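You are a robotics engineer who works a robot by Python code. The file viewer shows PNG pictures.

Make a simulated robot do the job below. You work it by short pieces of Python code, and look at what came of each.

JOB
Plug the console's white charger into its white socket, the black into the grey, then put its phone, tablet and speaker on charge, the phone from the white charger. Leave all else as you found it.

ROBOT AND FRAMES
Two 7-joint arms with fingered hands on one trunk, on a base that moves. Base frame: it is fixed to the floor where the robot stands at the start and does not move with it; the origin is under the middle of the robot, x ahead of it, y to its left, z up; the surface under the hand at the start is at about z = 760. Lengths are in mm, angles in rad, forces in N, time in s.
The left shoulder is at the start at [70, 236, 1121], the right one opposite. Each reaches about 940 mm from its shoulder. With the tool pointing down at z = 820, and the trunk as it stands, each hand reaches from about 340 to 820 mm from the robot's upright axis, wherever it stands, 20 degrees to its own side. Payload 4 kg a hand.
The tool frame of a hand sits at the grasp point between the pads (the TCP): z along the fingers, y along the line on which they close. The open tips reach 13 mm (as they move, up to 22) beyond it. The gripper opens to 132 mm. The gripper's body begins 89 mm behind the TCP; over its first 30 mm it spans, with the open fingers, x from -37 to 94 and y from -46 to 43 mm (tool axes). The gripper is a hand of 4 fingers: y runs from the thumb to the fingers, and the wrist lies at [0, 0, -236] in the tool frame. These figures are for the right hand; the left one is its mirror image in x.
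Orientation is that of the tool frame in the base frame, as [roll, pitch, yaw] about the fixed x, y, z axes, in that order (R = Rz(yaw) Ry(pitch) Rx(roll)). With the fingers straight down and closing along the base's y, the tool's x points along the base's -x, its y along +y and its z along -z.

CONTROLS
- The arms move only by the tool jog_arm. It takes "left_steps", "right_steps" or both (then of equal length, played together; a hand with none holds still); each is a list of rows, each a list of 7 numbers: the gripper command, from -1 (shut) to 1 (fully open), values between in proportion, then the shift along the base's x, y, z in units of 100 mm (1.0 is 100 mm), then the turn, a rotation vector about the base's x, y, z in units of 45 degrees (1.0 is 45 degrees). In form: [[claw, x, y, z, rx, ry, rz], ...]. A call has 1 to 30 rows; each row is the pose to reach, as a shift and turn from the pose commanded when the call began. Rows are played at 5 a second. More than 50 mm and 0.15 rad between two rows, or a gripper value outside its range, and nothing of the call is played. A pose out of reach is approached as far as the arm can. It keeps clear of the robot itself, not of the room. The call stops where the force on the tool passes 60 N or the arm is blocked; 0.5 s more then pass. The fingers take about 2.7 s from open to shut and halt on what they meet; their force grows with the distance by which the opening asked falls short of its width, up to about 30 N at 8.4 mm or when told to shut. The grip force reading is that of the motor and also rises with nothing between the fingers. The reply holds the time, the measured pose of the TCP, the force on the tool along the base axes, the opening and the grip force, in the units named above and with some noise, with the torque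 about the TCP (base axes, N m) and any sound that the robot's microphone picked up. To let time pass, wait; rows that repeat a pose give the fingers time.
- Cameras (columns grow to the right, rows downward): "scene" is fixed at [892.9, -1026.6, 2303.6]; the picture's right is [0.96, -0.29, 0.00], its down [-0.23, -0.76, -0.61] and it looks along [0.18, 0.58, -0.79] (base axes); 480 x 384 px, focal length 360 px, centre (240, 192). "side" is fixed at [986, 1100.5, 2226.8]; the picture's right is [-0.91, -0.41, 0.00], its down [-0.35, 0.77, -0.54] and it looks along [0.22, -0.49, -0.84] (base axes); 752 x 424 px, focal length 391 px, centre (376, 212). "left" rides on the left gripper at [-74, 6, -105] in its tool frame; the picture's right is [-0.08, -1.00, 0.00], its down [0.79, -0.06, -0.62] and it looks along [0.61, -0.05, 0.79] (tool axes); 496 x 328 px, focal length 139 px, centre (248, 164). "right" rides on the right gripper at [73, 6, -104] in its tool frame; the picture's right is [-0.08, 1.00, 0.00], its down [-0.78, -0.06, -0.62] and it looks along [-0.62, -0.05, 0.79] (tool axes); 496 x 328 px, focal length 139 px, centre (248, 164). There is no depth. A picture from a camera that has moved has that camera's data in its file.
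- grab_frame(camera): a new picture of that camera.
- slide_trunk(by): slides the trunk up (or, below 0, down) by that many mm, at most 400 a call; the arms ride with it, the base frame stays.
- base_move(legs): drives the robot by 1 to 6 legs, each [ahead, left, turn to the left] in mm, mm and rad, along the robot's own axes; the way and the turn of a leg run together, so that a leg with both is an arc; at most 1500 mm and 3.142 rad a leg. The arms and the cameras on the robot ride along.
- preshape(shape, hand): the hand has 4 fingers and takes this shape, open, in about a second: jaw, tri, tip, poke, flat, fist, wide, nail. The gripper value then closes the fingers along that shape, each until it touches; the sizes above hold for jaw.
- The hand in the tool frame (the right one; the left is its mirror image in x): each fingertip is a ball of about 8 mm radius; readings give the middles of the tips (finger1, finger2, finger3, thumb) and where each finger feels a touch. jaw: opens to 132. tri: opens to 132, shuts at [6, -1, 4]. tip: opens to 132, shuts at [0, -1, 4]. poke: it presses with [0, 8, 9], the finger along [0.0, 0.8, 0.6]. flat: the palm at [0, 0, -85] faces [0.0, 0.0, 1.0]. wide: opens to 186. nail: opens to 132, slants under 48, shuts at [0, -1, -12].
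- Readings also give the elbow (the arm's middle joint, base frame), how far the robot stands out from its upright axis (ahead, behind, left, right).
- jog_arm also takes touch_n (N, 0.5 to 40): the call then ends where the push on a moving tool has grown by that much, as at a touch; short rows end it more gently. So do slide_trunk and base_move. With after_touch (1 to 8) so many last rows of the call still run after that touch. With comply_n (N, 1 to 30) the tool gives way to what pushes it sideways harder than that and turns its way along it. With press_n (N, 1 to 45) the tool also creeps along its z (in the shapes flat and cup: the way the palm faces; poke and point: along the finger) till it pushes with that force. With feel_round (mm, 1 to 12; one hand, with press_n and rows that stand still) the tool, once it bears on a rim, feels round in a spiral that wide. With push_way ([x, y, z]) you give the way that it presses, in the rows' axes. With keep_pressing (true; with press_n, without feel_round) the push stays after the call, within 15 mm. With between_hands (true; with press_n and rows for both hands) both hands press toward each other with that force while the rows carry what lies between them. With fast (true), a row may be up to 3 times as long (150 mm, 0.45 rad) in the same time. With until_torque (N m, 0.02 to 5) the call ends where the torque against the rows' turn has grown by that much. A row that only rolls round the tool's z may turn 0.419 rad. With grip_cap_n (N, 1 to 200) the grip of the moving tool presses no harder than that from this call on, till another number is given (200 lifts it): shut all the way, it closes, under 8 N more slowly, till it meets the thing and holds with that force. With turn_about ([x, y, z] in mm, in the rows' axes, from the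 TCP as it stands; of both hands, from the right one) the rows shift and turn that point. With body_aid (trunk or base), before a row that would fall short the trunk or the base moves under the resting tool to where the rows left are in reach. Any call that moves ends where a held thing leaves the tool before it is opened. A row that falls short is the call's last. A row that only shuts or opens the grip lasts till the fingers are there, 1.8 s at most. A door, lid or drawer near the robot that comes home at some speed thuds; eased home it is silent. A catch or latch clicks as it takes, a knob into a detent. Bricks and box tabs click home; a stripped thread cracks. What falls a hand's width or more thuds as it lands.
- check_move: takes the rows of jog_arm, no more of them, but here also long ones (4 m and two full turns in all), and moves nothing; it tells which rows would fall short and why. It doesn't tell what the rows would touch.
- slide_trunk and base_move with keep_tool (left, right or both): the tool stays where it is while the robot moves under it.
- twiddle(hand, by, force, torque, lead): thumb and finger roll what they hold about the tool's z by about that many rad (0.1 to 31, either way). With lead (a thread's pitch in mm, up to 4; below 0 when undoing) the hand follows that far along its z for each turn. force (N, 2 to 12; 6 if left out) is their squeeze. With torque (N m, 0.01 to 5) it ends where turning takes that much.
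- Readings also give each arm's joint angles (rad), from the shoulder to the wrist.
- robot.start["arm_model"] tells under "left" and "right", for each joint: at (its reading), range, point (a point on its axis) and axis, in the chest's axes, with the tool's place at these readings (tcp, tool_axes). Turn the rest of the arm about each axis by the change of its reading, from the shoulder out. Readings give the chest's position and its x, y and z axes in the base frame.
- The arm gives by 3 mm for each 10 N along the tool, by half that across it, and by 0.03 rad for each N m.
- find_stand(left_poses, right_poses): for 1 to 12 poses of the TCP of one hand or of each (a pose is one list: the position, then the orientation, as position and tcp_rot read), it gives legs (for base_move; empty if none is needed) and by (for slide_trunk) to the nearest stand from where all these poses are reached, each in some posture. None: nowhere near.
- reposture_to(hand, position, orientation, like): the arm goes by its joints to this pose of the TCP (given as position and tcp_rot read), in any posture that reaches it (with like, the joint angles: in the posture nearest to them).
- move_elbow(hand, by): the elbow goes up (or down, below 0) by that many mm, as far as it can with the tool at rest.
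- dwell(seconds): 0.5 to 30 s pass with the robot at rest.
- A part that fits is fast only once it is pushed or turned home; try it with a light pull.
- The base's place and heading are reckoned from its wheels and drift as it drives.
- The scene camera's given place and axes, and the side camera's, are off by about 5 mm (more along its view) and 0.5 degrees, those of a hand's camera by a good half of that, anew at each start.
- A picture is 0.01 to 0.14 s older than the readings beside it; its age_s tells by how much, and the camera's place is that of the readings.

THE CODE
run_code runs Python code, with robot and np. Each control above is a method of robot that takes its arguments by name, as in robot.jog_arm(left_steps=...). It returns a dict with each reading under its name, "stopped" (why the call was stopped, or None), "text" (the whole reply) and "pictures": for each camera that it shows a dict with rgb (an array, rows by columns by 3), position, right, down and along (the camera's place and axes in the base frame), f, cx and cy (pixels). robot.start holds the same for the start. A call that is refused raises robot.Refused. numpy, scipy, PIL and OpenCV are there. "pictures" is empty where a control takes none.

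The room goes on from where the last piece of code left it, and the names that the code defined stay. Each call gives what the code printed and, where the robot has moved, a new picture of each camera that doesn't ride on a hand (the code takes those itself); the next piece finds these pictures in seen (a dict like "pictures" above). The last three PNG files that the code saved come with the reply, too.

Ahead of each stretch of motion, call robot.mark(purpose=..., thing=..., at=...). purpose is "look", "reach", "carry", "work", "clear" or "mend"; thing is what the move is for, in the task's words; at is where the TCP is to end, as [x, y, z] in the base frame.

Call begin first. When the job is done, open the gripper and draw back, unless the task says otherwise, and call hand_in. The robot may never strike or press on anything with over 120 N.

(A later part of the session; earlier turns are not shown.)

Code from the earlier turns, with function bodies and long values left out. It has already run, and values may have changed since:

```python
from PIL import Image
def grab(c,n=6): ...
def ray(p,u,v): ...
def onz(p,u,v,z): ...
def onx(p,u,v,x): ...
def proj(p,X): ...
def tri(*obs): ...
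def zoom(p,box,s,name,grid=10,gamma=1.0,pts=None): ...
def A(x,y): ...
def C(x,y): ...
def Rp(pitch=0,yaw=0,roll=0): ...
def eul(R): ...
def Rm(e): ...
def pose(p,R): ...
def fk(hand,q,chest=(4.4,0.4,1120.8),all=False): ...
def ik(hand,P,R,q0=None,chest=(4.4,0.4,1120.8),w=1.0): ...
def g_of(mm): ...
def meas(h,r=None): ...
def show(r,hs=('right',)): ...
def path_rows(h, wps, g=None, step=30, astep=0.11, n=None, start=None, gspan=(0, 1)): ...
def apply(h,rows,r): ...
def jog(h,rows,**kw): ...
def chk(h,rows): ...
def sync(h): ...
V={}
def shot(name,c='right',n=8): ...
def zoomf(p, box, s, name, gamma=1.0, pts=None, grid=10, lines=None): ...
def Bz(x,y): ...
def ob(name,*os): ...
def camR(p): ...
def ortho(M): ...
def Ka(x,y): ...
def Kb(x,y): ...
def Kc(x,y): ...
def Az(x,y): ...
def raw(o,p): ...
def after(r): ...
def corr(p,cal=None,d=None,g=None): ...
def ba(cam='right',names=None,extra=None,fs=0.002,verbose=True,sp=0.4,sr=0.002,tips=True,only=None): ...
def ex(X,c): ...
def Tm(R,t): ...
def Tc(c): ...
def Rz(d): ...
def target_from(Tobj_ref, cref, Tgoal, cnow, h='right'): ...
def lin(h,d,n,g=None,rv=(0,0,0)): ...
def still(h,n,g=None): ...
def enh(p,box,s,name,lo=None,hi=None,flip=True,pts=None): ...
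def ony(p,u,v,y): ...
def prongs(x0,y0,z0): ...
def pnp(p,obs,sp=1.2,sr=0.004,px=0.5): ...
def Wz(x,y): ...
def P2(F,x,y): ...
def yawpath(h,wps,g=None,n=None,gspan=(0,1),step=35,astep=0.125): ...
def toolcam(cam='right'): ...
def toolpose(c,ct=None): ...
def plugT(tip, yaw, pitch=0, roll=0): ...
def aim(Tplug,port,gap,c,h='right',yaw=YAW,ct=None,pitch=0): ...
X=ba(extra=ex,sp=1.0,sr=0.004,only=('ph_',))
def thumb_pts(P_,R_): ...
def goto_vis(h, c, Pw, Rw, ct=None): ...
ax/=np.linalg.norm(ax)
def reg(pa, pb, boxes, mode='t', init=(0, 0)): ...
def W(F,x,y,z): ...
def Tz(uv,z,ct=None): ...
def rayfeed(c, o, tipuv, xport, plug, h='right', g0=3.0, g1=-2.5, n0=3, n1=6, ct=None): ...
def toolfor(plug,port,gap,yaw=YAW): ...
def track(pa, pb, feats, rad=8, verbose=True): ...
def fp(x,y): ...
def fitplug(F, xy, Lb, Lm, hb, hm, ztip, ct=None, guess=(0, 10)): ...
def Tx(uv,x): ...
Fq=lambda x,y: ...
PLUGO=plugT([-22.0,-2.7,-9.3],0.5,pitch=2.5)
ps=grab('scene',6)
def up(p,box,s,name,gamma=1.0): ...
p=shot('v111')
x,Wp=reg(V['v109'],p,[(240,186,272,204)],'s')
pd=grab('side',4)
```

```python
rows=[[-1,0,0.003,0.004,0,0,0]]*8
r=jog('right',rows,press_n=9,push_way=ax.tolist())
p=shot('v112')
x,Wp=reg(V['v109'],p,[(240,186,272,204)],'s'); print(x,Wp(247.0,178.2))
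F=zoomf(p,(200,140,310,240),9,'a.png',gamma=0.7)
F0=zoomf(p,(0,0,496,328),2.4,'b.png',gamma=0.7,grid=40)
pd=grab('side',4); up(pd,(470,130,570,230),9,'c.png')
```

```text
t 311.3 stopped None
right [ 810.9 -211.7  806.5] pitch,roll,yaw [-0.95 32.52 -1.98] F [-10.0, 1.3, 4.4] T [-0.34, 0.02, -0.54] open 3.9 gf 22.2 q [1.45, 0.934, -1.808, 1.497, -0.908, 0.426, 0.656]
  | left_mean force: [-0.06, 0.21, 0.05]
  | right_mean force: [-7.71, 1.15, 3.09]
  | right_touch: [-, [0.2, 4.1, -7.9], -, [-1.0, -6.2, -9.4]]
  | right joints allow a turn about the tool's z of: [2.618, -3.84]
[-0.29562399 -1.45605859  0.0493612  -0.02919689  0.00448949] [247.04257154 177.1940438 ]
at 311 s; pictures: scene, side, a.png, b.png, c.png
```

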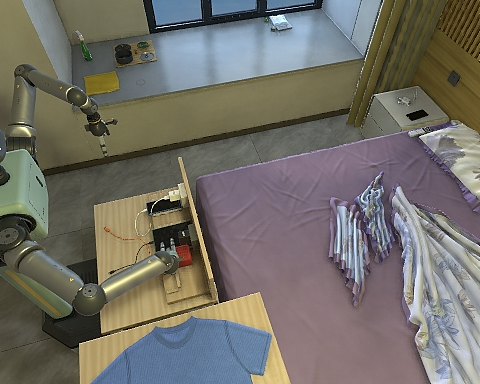

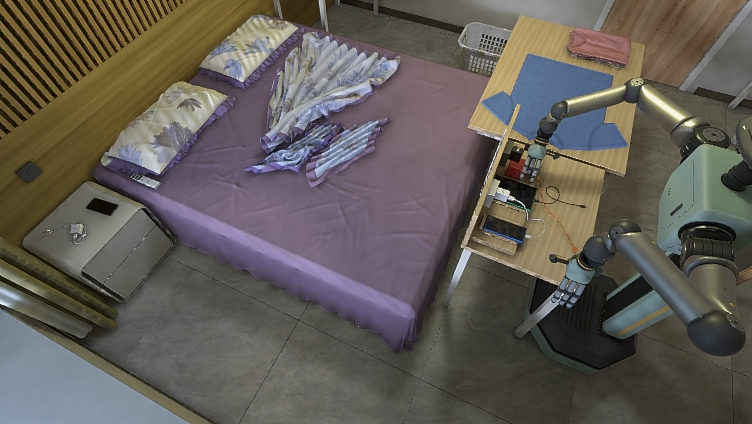

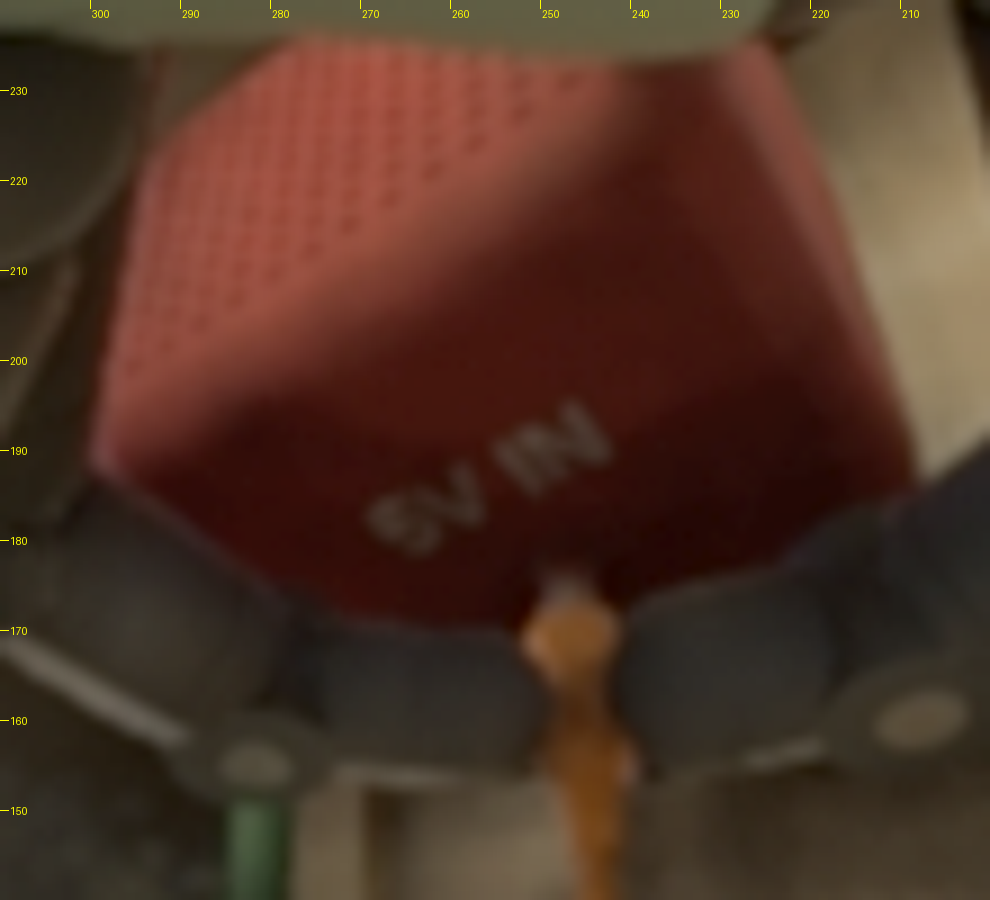

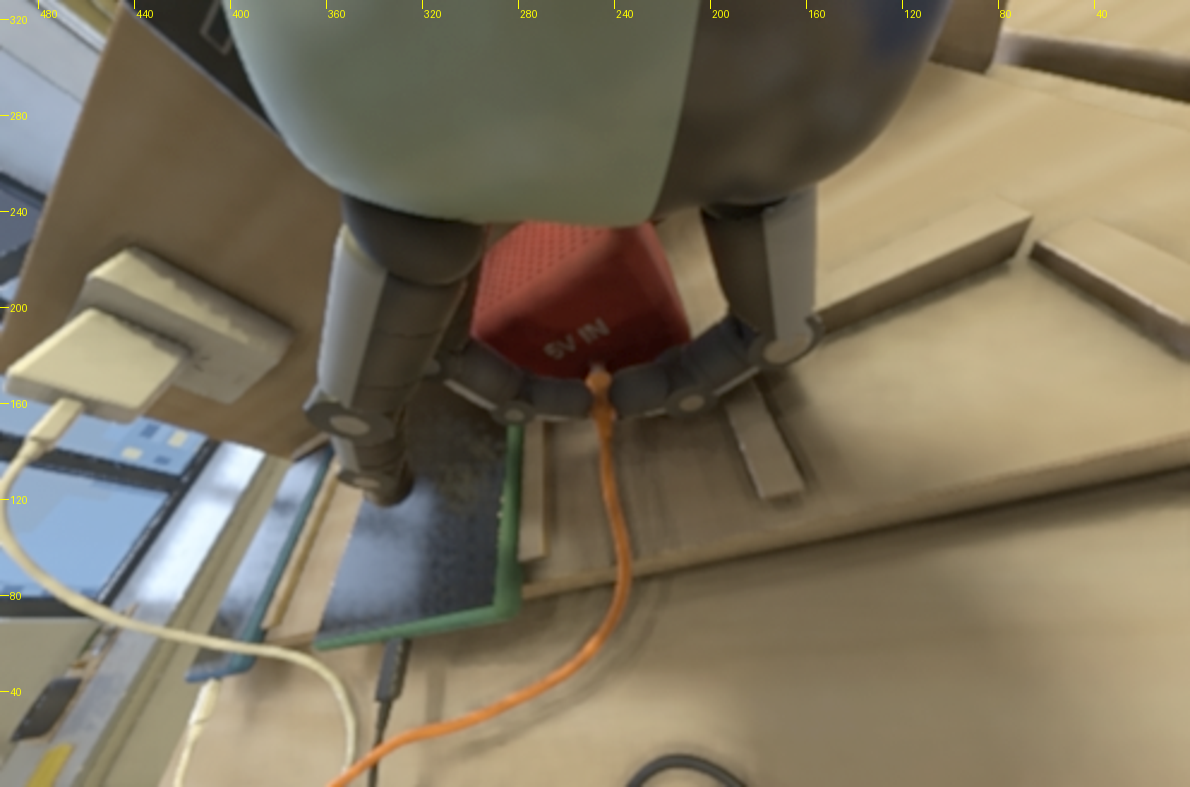

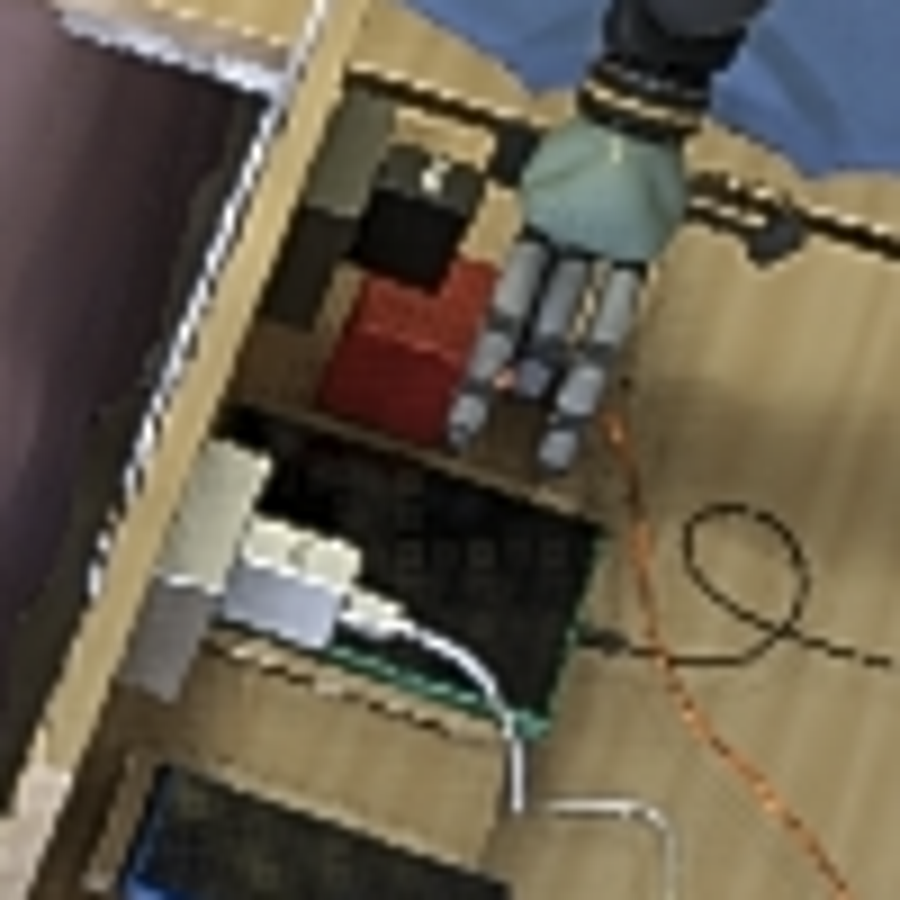

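```python
robot.mark(purpose='mend',thing='speaker cable plug into the speaker',at=[810,-213,806])
r=jog('right',lin('right',-ax*4.0,2)+lin('right',-ax*4.0,1))
p=shot('v113')
x,Wp=reg(V['v109'],p,[(240,186,272,204)],'s'); print(x,Wp(247.0,178.2))
F=zoomf(p,(50,130,230,260),6,'a.png',gamma=0.7)
F0=zoomf(p,(280,130,440,328),5,'b.png',gamma=0.6)
print({k:np.round(v,1).tolist() for k,v in X.items()})
print(r['right_fingertips'] if 'right_fingertips' in r else [k for k in r.keys()])
```

```text
t 312.0 stopped None
right [ 810.5 -211.8  806.7] pitch,roll,yaw [-0.61 32.63 -1.57] F [-1.8, 1.4, 2.0] T [-0.21, 0.03, -0.12] open 3.7 gf 22.2 q [1.45, 0.941, -1.806, 1.506, -0.906, 0.422, 0.651]
  | right_touch: [-, [0.0, 3.8, -8.0], -, [-1.4, -5.9, -9.2]]
  | right joints allow a turn about the tool's z of: [2.443, -3.84]
[-0.34971628 -1.36680128  0.03871247 -0.0267651   0.01287004] [247.10738629 177.16702207]
{'w_tl': [556.0, 17.4, 804.1], 'w_tr': [556.0, -8.8, 803.8], 'w_port': [554.5, 4.2, 782.6], 'oA': [548.6, 104.2, 763.9], 'oS': [586.8, 157.0, 763.8], 'oStip': [569.6, 167.5, 764.8], 'b1': [563.1, -153.8, 762.9], 'b2': [608.2, -200.7, 762.8], 'k_tl': [646.4, -251.5, 819.2], 'k_tr': [645.6, -283.1, 819.4], 'k_bl': [644.5, -251.8, 762.0], 'k_br': [645.4, -282.9, 761.3], 'k_c': [643.1, -266.9, 804.4], 'tab_rail': [772.1, -14.8, 791.4], 'oA_c1': [536.9, 105.6, 766.4], 'oA_c2': [544.9, 117.1, 765.7], 'oA_c3': [561.3, 101.9, 768.1], 'oA_c4': [529.8, 112.0, 763.7], 'ws_bl': [927.6, 88.5, 872.1], 'ws_br': [925.4, 2.6, 872.3], 'ws_h1': [926.5, 54.3, 930.5], 'ws_h2': [926.2, 37.5, 930.4], 'ws_h3': [926.5, 54.0, 901.2], 'ws_h4': [926.2, 37.9, 901.1], 'gs_bl': [922.7, -151.3, 873.4], 'ph_rail': [773.4, 62.3, 791.5], 'ws_tl': [927.2, 89.5, 959.0], 'ws_tr': [925.3, 2.8, 959.0], 'gs_h1': [922.1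, -186.2, 930.3], 'gs_h2': [921.8, -202.2, 930.3], 'gs_h3': [922.1, -186.5, 901.2], 'gs_h4': [921.8, -202.1, 901.2], 'gs_e': [922.0, -194.3, 912.6], 'gs_tr': [921.3, -236.2, 957.5], 'gs_br': [921.2, -235.9, 873.4], 'sp_port': [823.4, -219.6, 811.9], 'tab_port': [750.9, -91.0, 794.4], 'panel_tr': [947.9, -435.5, 988.4], 'k_a': [642.9, -267.0, 776.5], 'k_fl': [691.8, -252.4, 819.5], 'wc_port': [874.7, 47.1, 929.4], 'gs_tl': [922.9, -151.1, 957.3], 'ph_port': [755.2, 108.8, 793.1], 'ph_sl': [759.2, 142.4, 801.6], 'ph_sr': [760.9, 73.7, 799.1]}
[[23.4, 77.7, 4.2], [-0.5, 9.1, -10.2], [-23.3, 86.0, 1.2], [-0.2, -11.6, -13.4]]
at 312 s; pictures: scene, side, a.png, b.png
```

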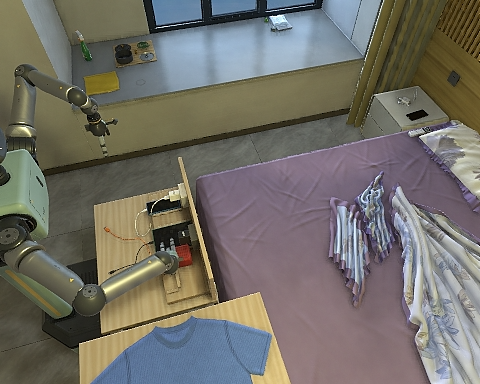

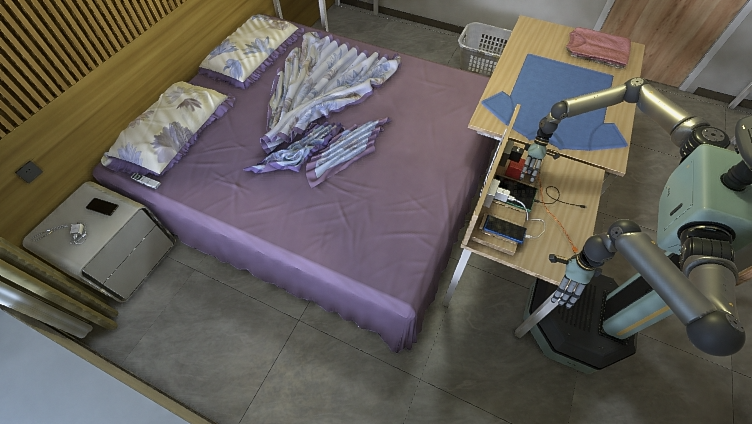

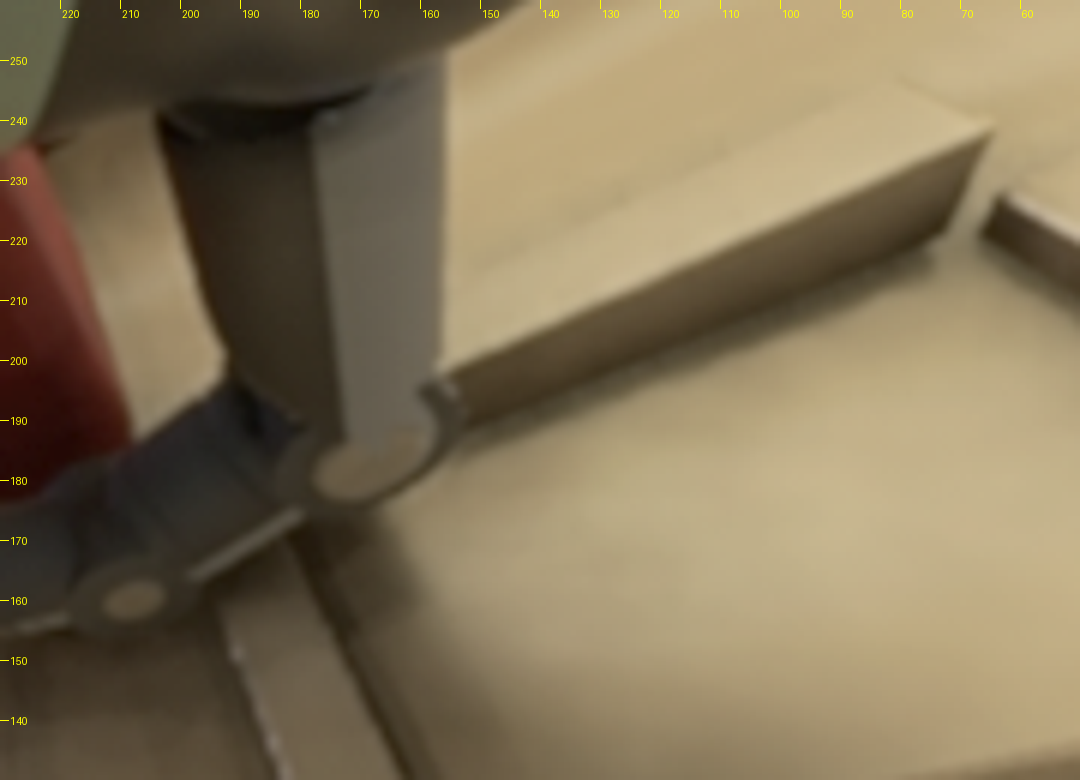

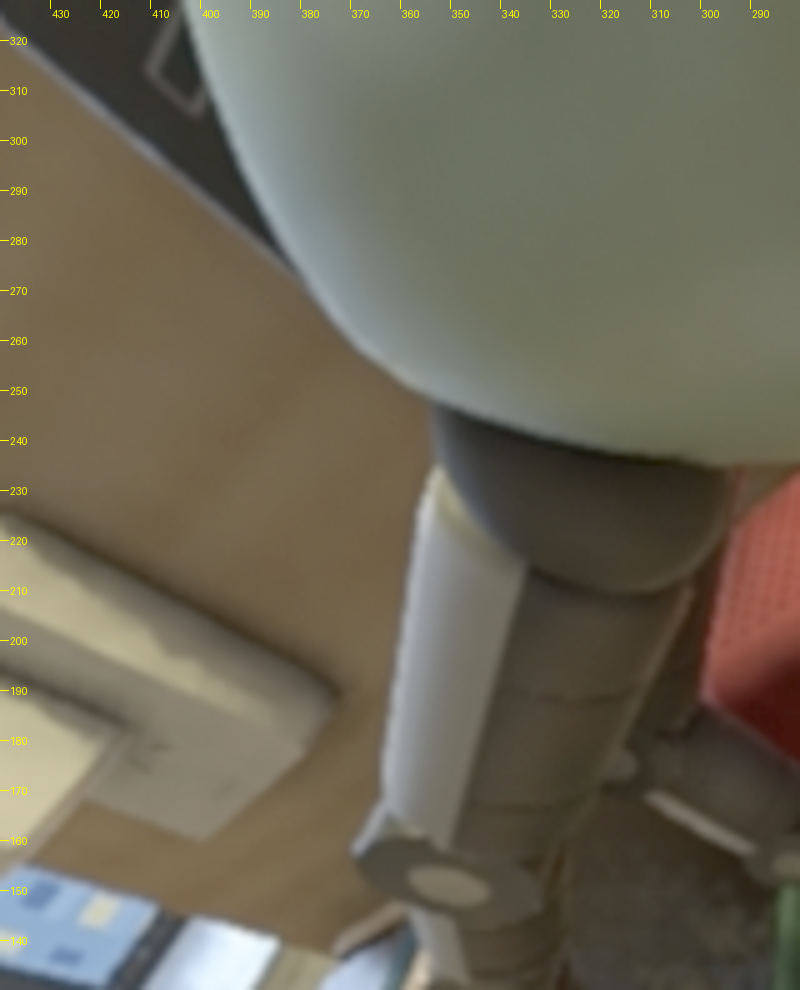

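```python
c=V['v113']
for z in (800.4,803):
    print('z',z)
    for nm,(x,y) in dict(tfr=(992,124),tfl=(445,368),tbr=(895,75),tbl=(450,275)).items():
        print(nm,W(F,x,y,z).round(1))
print('bottom',W(F,945,235,782.4).round(1),W(F,465,428,782.4).round(1))
# knuckle: joint disc centre (near side) and its outer rim
for xt in (10,11,12):
    print(xt,'disc',Tx(F(368,465)[1:],xt).round(1),'rim low',Tx(F(340,518)[1:],xt).round(1),'rim out',Tx(F(440,470)[1:],xt).round(1),'j2',Tx(F(133,600)[1:],xt).round(1))
P,R=meas('right')
k=Tx(F(368,465)[1:],11); k[0]=0; print((P+R@k).round(1))
ps=grab('scene',6); up(ps,(150,225,220,295),13,'a.png')
```

```text
z 800.4
tfr [ 818.9 -352.6  800.4]
tfl [ 819.3 -297.4  800.4]
tbr [ 831.8 -352.8  800.4]
tbl [ 834.5 -305.2  800.4]
z 803
tfr [ 816.8 -350.4  803. ]
tfl [ 817.2 -296.6  803. ]
tbr [ 829.4 -350.6  803. ]
tbl [ 832.  -304.2  803. ]
bottom [ 820.3 -354.2  782.4] [ 821.8 -300.   782.4]
10 disc [ 10.  -55.4 -43. ] rim low [ 10.  -56.  -33.7] rim out [ 10.  -64.8 -41.5] j2 [ 10.  -33.1 -18.7]
11 disc [ 11.  -54.4 -44. ] rim low [ 11.  -55.1 -34.9] rim out [ 11.  -63.8 -42.5] j2 [ 11.  -32.5 -20.1]
12 disc [ 12.  -53.5 -45. ] rim low [ 12.  -54.1 -36.1] rim out [ 12.  -62.7 -43.6] j2 [ 12.  -31.9 -21.5]
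[ 809.1 -281.4  814.4]
at 312 s; pictures: a.png
```

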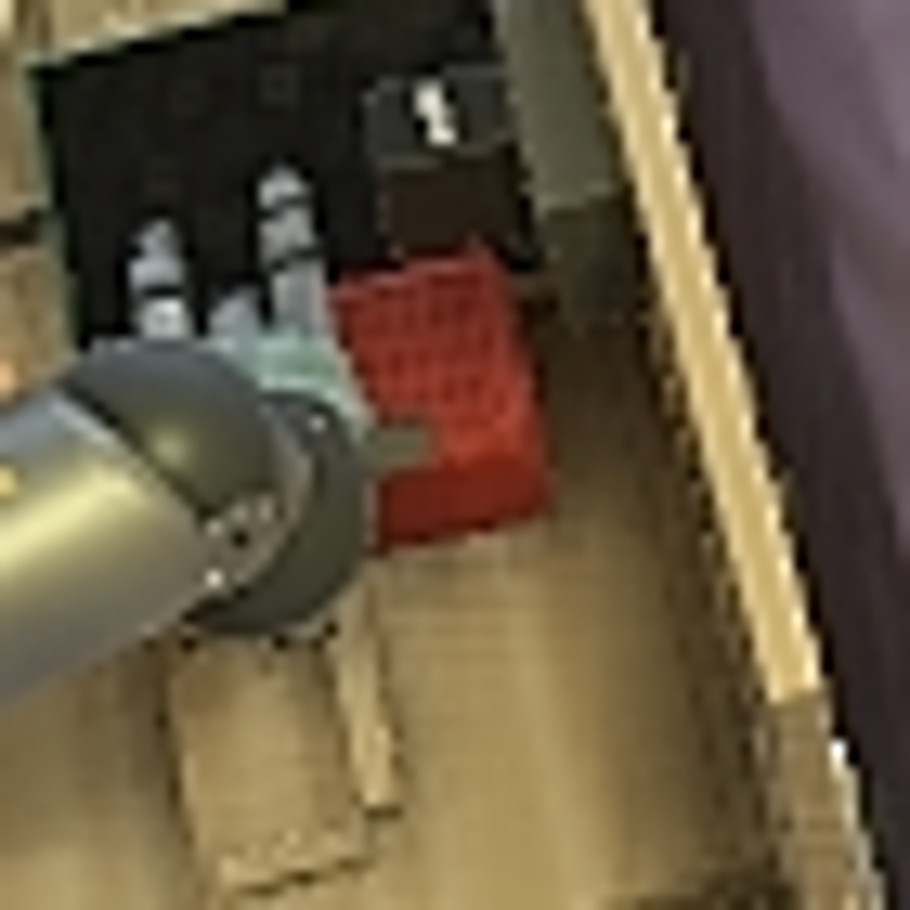

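```python
print(PLUGO.round(2))
P,R=meas('right'); tb=R@PLUGO[:3,3]; print(tb)
robot.mark(purpose='work',thing='speaker cable plug into the speaker',at=[836,-210,806])
rows=[]
def row(d,rx): return [-1,*(np.array(d)/100).tolist(),*(ax*rx/45).tolist()]
rows=[row(ax*0,-2.5),row(ax*0.5,-5)]+[row(ax*(0.5+25.5*(i+1)/6),-5) for i in range(6)]
r=robot.jog_arm(right_steps=rows,turn_about=tb.tolist(),touch_n=6); after(r)
p=shot('v114')
x,Wp=reg(V['v109'],p,[(240,186,272,204)],'s'); print(x,Wp(247.0,178.2))
F=zoomf(p,(200,140,310,240),9,'a.png',gamma=0.7)
F0=zoomf(p,(0,0,496,328),2.4,'b.png',gamma=0.7,grid=40)
pd=grab('side',4); up(pd,(470,130,570,230),9,'c.png')
```

```text
[[-1.0e+00  1.0e-02  4.0e-02 -2.2e+01]
 [ 1.0e-02  1.0e+00 -0.0e+00 -2.7e+00]
 [-4.0e-02  0.0e+00 -1.0e+00 -9.3e+00]
 [ 0.0e+00  0.0e+00  0.0e+00  1.0e+00]]
[21.89396829 -7.76363613  6.17738672]
t 314.0 stopped None
left [ 629.5  389.2 1029.9] pitch,roll,yaw [-0.06 -0.03 -0.03] F [0.2, -0.1, 0.1] T [0.04, -0.03, 0.0] open 131.8 gf 0.2 q [2.819, 1.147, -2.559, 2.288, -1.461, 0.445, -2.208]
right [ 837.5 -214.2  805.5] pitch,roll,yaw [-0.72 28.28 -1.18] F [-1.1, 0.2, 0.1] T [0.02, 0.02, 0.01] open 3.9 gf 21.9 q [1.484, 0.843, -1.822, 1.398, -0.972, 0.41, 0.634]
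  | right_touch: [-, [0.0, 3.4, -8.2], -, [-0.8, -6.1, -10.1]]
  | right joints allow a turn about the tool's z of: [2.618, -4.014]
[257.5, 25.1, -0.004] [258.1, 23.5, 1208.9]
[-1.70232049 -1.14547371  0.05577969 -0.02580341  0.04983494] [246.36713715 177.03950918]
at 314 s; pictures: scene, side, a.png, b.png, c.png
```

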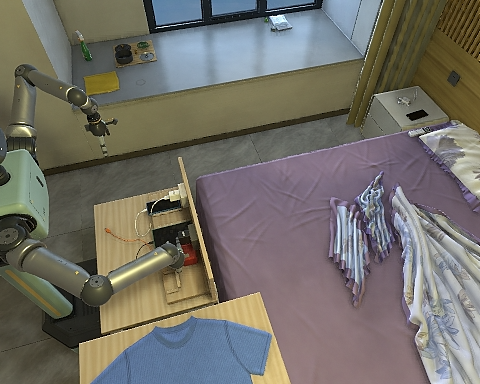

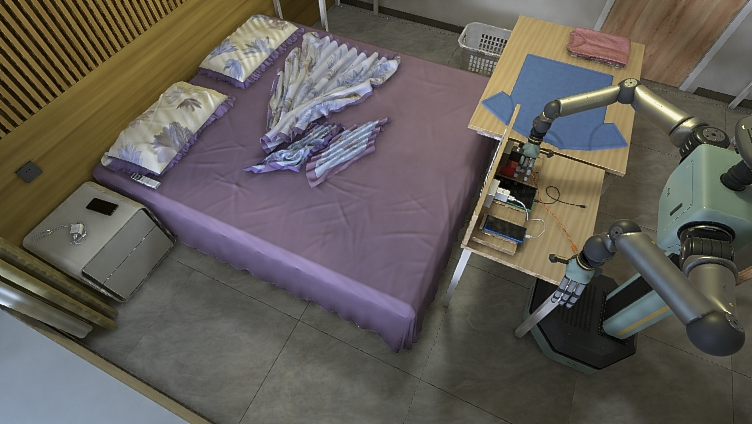

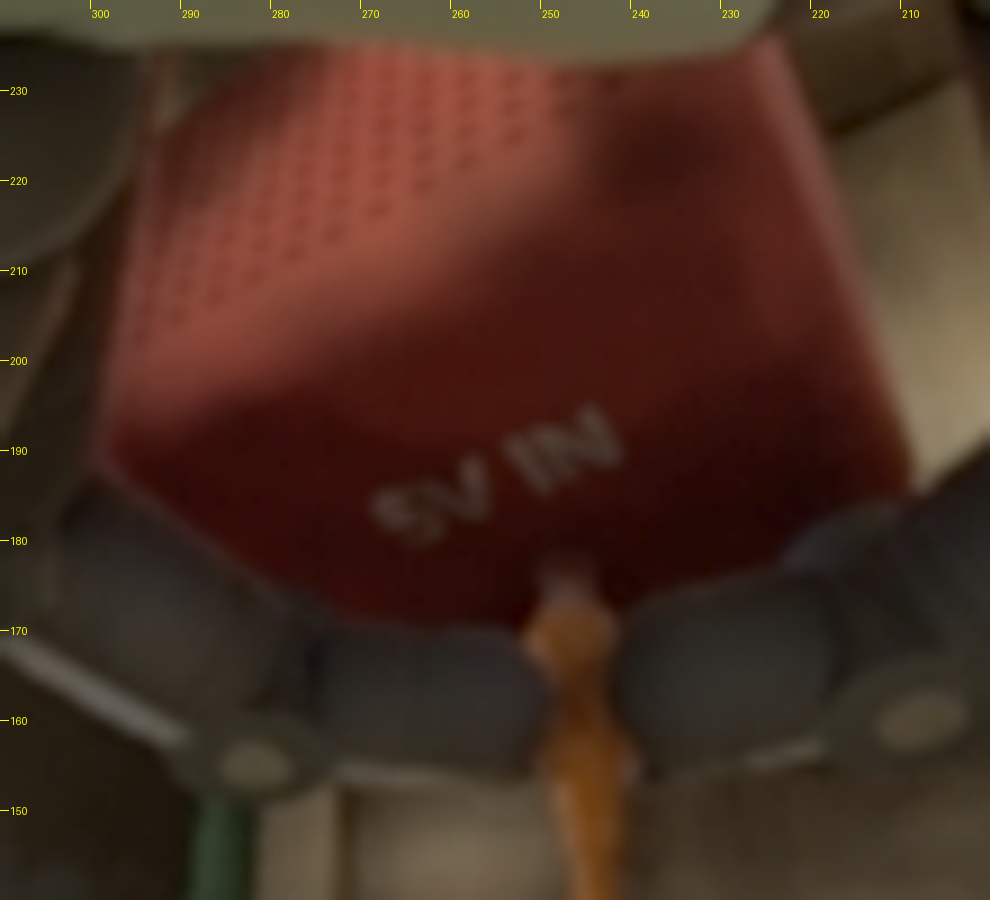

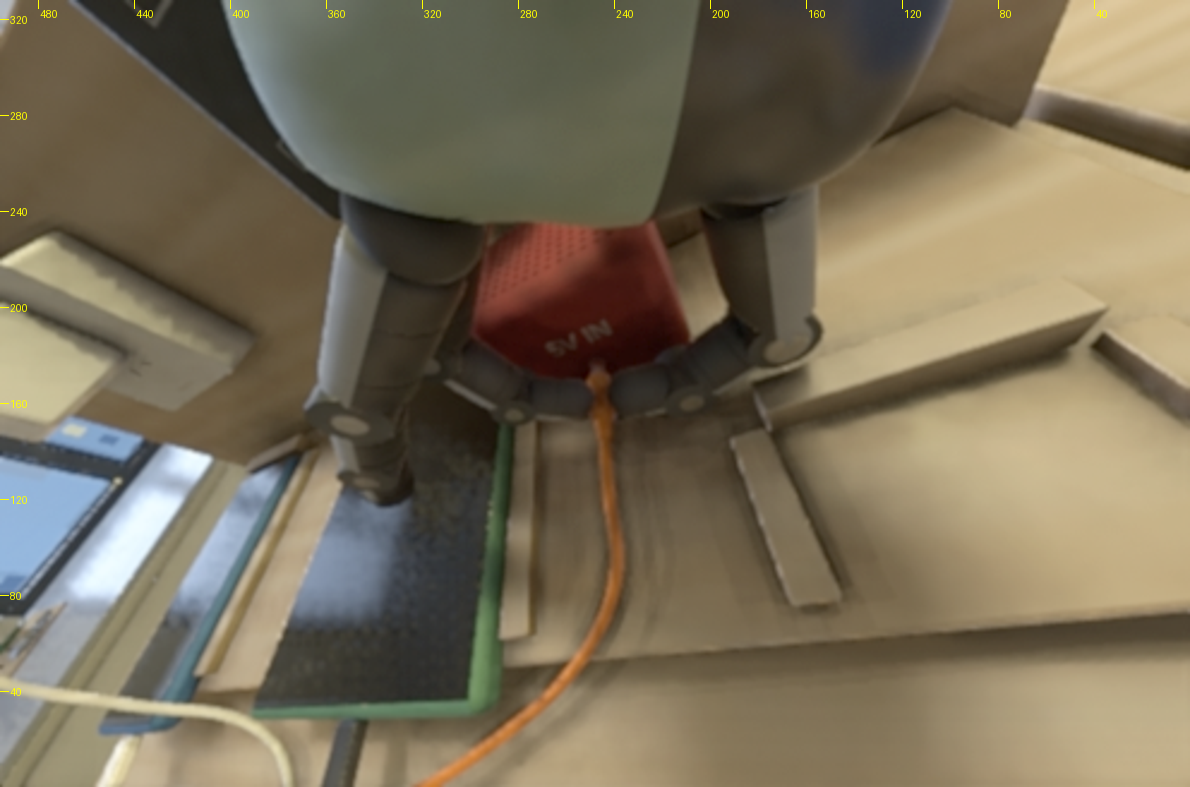

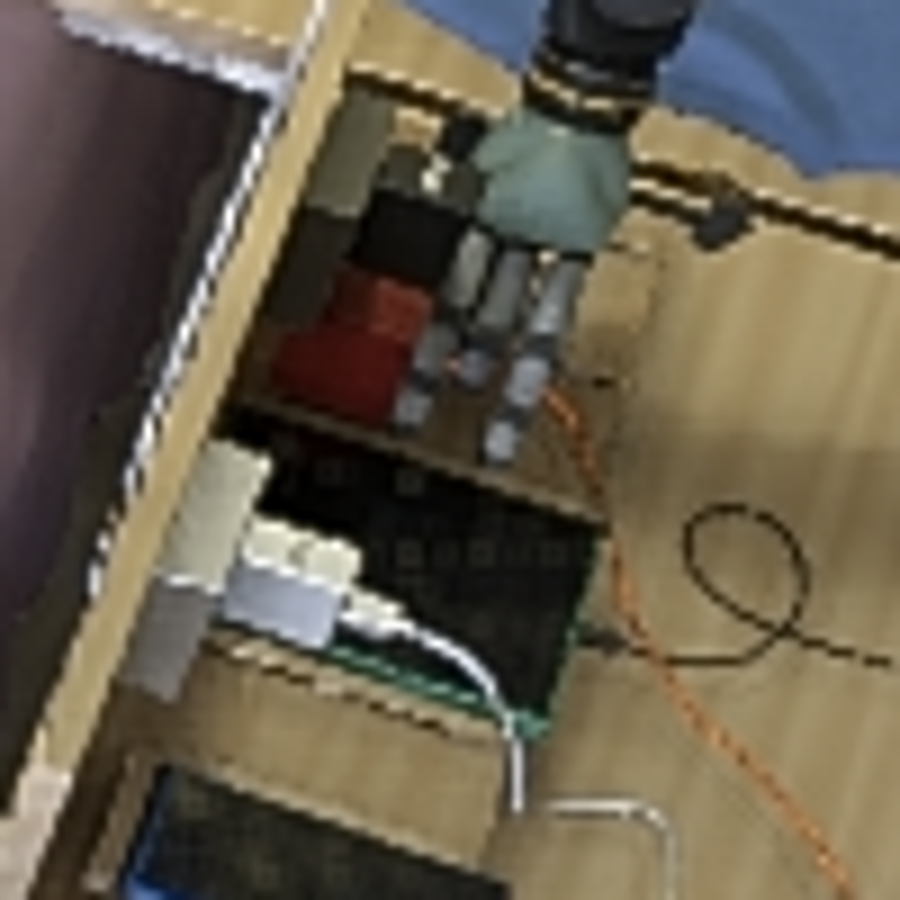

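```python
P,R=meas('right'); tb=R@PLUGO[:3,3]
robot.mark(purpose='work',thing='speaker cable plug into the speaker',at=[862,-213,806])
rows=[row(ax*3,1.2),row(ax*6,3.5),row(ax*9,5.6),row(ax*13,6.8)]+[row(ax*(13+3*(i+1)),6.8) for i in range(6)]
r=robot.jog_arm(right_steps=rows,turn_about=tb.tolist(),touch_n=4); after(r)
p=shot('v115')
x,Wp=reg(V['v109'],p,[(240,186,272,204)],'s'); print(x,Wp(247.0,178.2))
F=zoomf(p,(200,140,310,240),9,'a.png',gamma=0.7)
F0=zoomf(p,(0,0,496,328),2.4,'b.png',gamma=0.7,grid=40)
ps=grab('scene',6); up(ps,(150,225,220,295),13,'c.png')
```

```text
t 316.6 stopped stopped in row 9 (right hand): the force on the tool changed by as much as was asked; the commanded pose now lies on the row's line, as far along as the tool got
left [ 629.5  389.1 1029.9] pitch,roll,yaw [-0.06 -0.03 -0.03] F [0.6, 0.4, -0.5] T [0.0, -0.01, 0.0] open 131.8 gf 0.1 q [2.819, 1.147, -2.559, 2.29, -1.463, 0.445, -2.208]
right [ 861.4 -213.4  807.6] pitch,roll,yaw [-0.42 35.16 -1.08] F [0.2, -1.3, 0.3] T [-0.01, 0.03, -0.04] open 4.5 gf 22.4 q [1.442, 0.81, -1.805, 1.248, -0.927, 0.557, 0.555]
  | right_touch: [-, [-0.1, 3.9, -8.6], -, [-1.1, -6.0, -8.8]]
  | right joints allow a turn about the tool's z of: [2.793, -4.014]
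  | stopped in row 9 (right hand): the force on the tool changed by as much as was asked; the commanded pose now lies on the row's line, as far along as the tool got
[257.6, 25.1, -0.004] [258.3, 23.3, 1209.0]
[ 0.37433481 -3.4650674   0.07592099 -0.02018928 -0.02545617] [247.12837468 175.30321807]
at 317 s; pictures: scene, side, a.png, b.png, c.png
```

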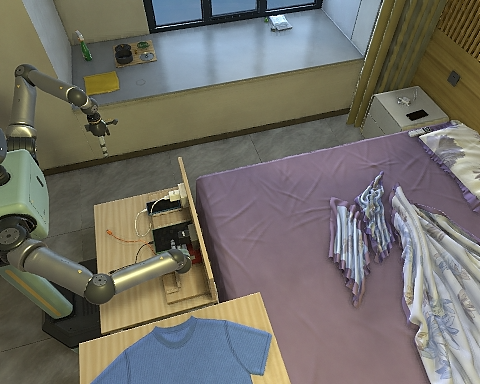

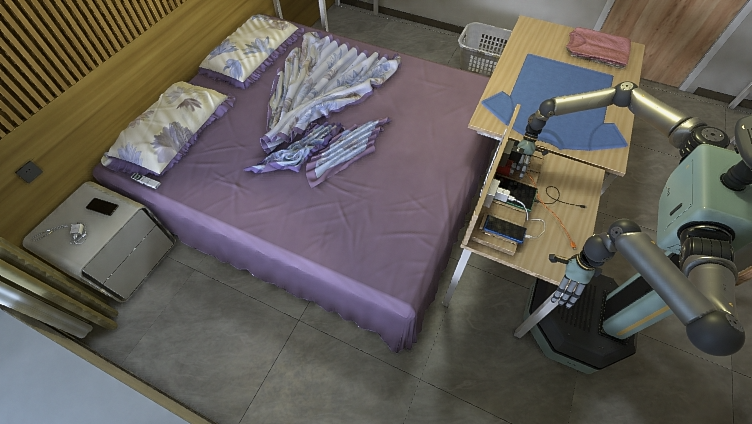

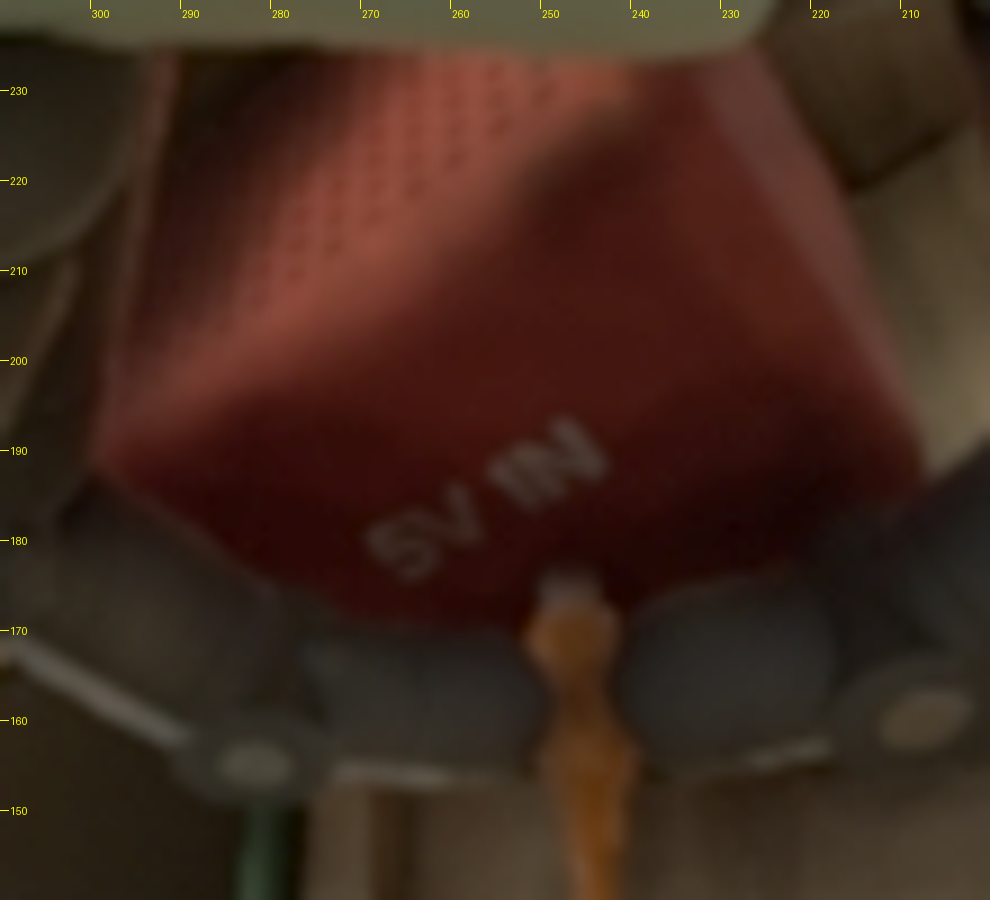

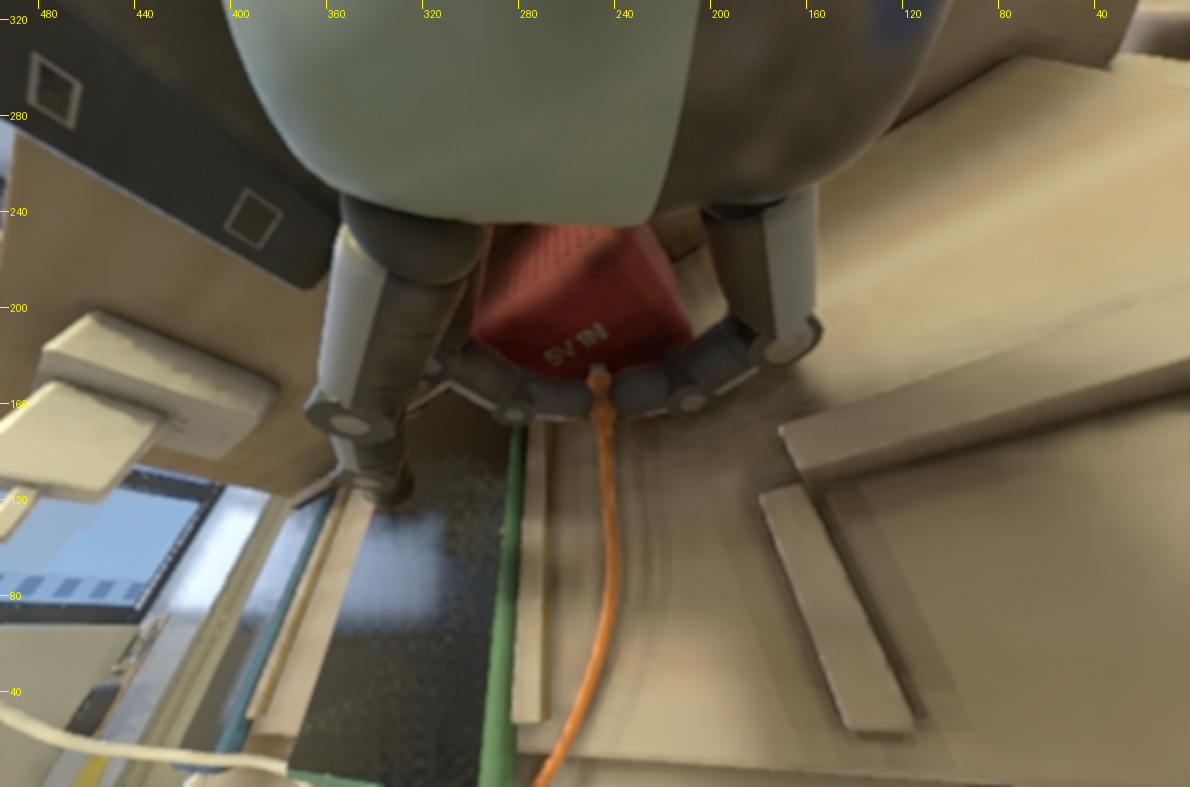

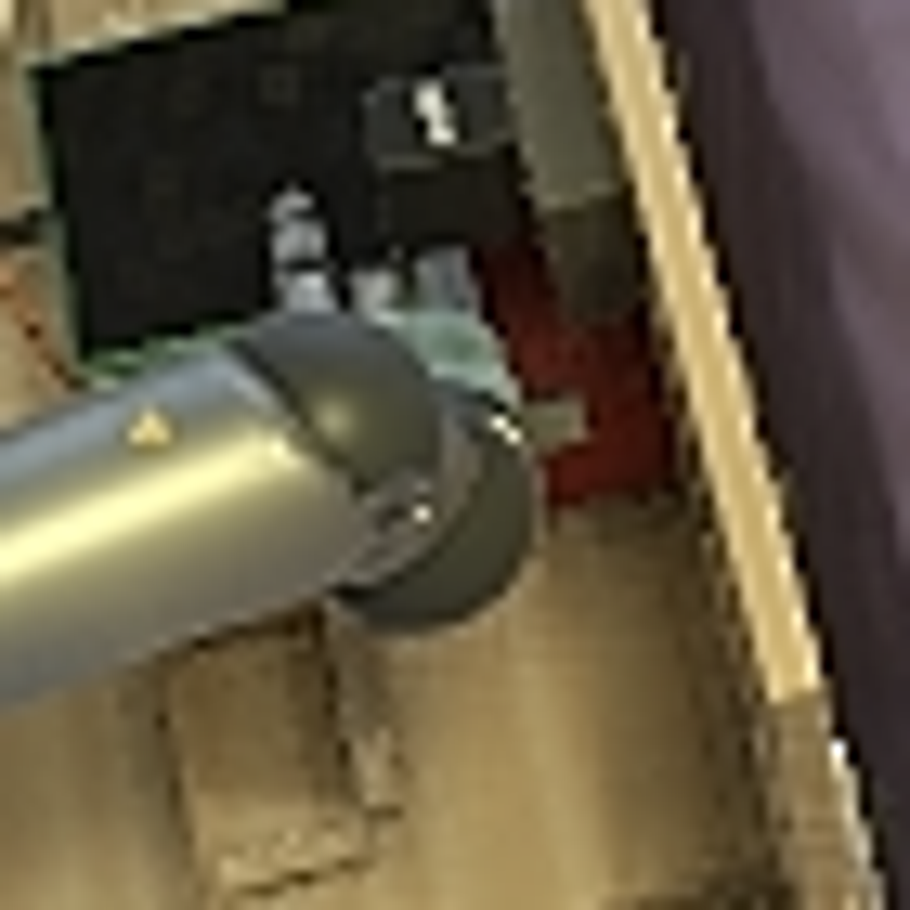

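```python
robot.mark(purpose='work',thing='speaker cable plug into the speaker',at=[869,-213,807])
r=robot.jog_arm(right_steps=[[-1,0,-0.002,0,0,0,0]]*9,press_n=14,push_way=ax.tolist()); after(r)
print(r['text'][-600:])
p=shot('v116')
x,Wp=reg(V['v115'],p,[(240,183,272,201)],'s'); print(x,Wp(247.1,175.3))
F=zoomf(p,(200,140,310,240),9,'a.png',gamma=0.7)
```

```text
t 318.6 stopped None
left [ 629.   389.6 1028.8] pitch,roll,yaw [-0.06 -0.03 -0.03] F [-0.4, -0.1, 0.1] T [-0.02, 0.0, -0.05] open 131.8 gf 0.1 q [2.815, 1.145, -2.559, 2.286, -1.459, 0.445, -2.21]
right [ 868.  -212.1  806.9] pitch,roll,yaw [-0.77 35.04 -1.16] F [-14.8, -0.1, 1.3] T [0.01, -0.11, -0.1] open 4.3 gf 21.8 q [1.443, 0.773, -1.815, 1.187, -0.937, 0.586, 0.539]
  | left_mean force: [-0.12, 0.08, -0.12]
  | right_mean force: [-9.91, 0.25, 1.41]
  | right_touch: [-, [0.6, 4.0, -8.6], -, [-0.5, -5.3, -9.2]]
  | right joints allow a turn about the tool's z of: [2.793, -4.014]
  | heard: snap
[257.5, 25.1, -0.006] [256.0, 22.7, 1209.6]
e: nail
right_fingertips: [[23.4, 77.7, 4.2], [0.0, 8.5, -12.1], [-23.3, 86.0, 1.2], [0.0, -12.4, -12.9]]
right_touch: [-, [0.6, 4.0, -8.6], -, [-0.5, -5.3, -9.2]]
right_joint angles: [1.443, 0.773, -1.815, 1.187, -0.937, 0.586, 0.539]
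right_elbow: [589.3, -432.1, 1167.1]
right joints allow a turn about the tool's z of: [2.793, -4.014]
trunk travel left (down, up): [-689.0, 251.0]
robot x, y, heading: [257.5, 25.1, -0.006]
stands out: [667.0, 288.0, 627.0, 529.0]
chest position: [256.0, 22.7, 1209.6]
chest axes: [[1.0, -0.001, -0.0014], [0.001, 1.0, -0.0003], [0.0014, 0.0003, 1.0]]
heard: snap
[-0.37256374 -4.22482108  0.02211802  0.01770435  0.0137885 ] [246.80013547 170.65679869]
at 319 s; pictures: scene, side, a.png
```

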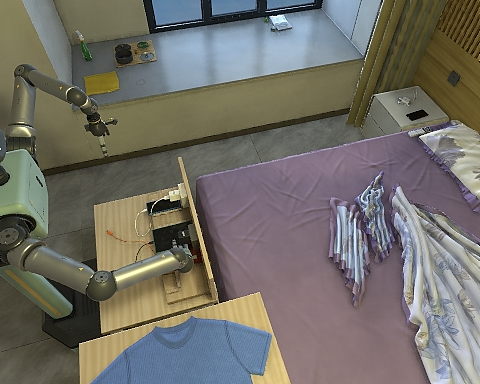

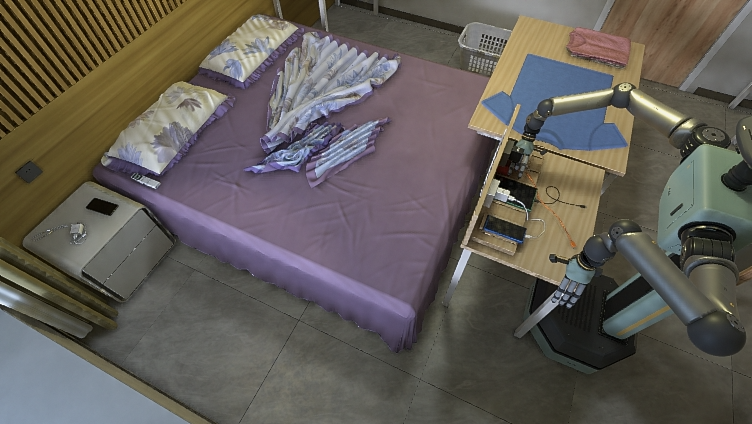

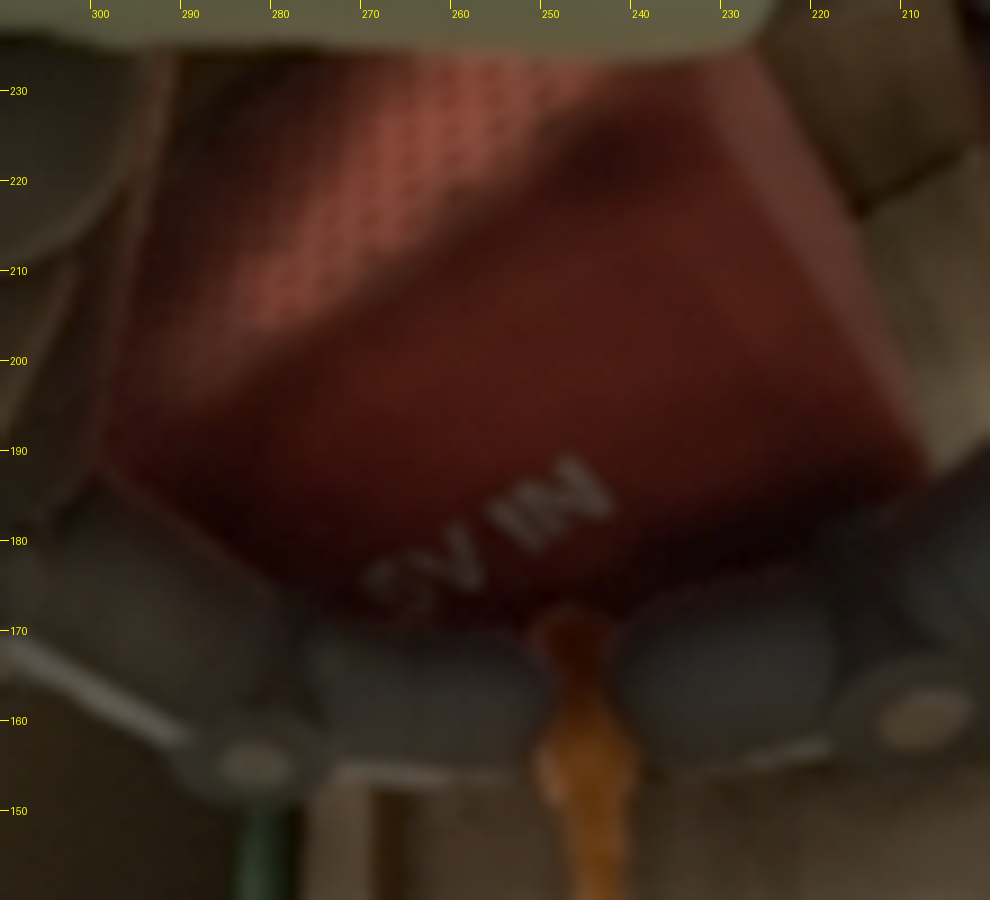

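```python
robot.mark(purpose='work',thing='speaker back to its place',at=[807,-212,806])
r=robot.jog_arm(right_steps=[row(-ax*d,0) for d in (3,6,10,14,18)],grip_cap_n=12); after(r)
P,R=meas('right'); tb=R@PLUGO[:3,3]
F_=np.array(r['right_force']) if 'right_force' in r else None
print([k for k in r if 'force' in k])
p=shot('v117')
x,Wp=reg(V['v116'],p,[(240,179,272,197)],'s'); print(x)
if abs(x[1])<1.0:
    xs=[(851,0),(847,-1.1),(843.5,-3.2),(840.5,-5.5),(837,-6.8),(832,-6.8),(827,-6.8),(822,-6.8),(817,-6.8),(812,-6.8),(807.5,-6.8)]
    rows=[row(ax*(xx-P[0]),rr) for xx,rr in xs if xx<P[0]-1]
    r=robot.jog_arm(right_steps=rows,turn_about=tb.tolist(),touch_n=5); after(r)
    p=shot('v118')
    x,Wp=reg(V['v116'],p,[(240,179,272,197)],'s'); print(x)
F=zoomf(p,(200,140,310,240),9,'a.png',gamma=0.7)
F0=zoomf(p,(0,0,496,328),2.4,'b.png',gamma=0.7,grid=40)
```

```text
t 320.1 stopped None
left [ 629.6  387.6 1030.3] pitch,roll,yaw [-0.06 -0.03 -0.03] F [-0.1, -0.8, 0.7] T [0.01, 0.0, 0.01] open 131.8 gf 0.1 q [2.819, 1.148, -2.559, 2.29, -1.463, 0.445, -2.208]
right [ 855.1 -212.5  806.5] pitch,roll,yaw [-0.35 35.04 -0.87] F [0.1, -0.2, -1.3] T [0.01, 0.01, -0.04] open 4.3 gf 11.9 q [1.436, 0.827, -1.792, 1.278, -0.93, 0.543, 0.56]
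  | right_touch: [-, [0.2, 2.8, -10.4], -, [-0.1, -6.7, -12.1]]
  | right joints allow a turn about the tool's z of: [2.793, -4.014]
[257.6, 25.1, -0.004] [257.8, 23.2, 1210.2]
['left_force', 'left_grasp_force', 'right_force', 'right_grasp_force']
[-0.63136238  0.03483234  0.00253849 -0.02572489  0.00082645]
t 322.7 stopped None
left [ 629.4  387.6 1030.2] pitch,roll,yaw [-0.06 -0.03 -0.03] F [0.0, 0.0, -0.3] T [-0.01, -0.03, 0.0] open 131.8 gf 0.0 q [2.819, 1.147, -2.559, 2.288, -1.461, 0.445, -2.208]
right [ 808.  -212.8  804.8] pitch,roll,yaw [-0.58 28.05 -1.17] F [1.0, 0.4, -0.3] T [0.0, 0.02, -0.01] open 4.4 gf 12.0 q [1.454, 0.925, -1.778, 1.538, -0.976, 0.337, 0.667]
  | right_touch: [-, [-0.3, 2.8, -10.3], -, [-0.2, -6.2, -11.9]]
  | right joints allow a turn about the tool's z of: [2.443, -3.84]
[257.6, 25.1, -0.004] [257.3, 23.2, 1210.2]
[-2.85645418  1.05390424 -0.04042847 -0.01207408  0.04706663]
at 323 s; pictures: scene, side, a.png, b.png
```

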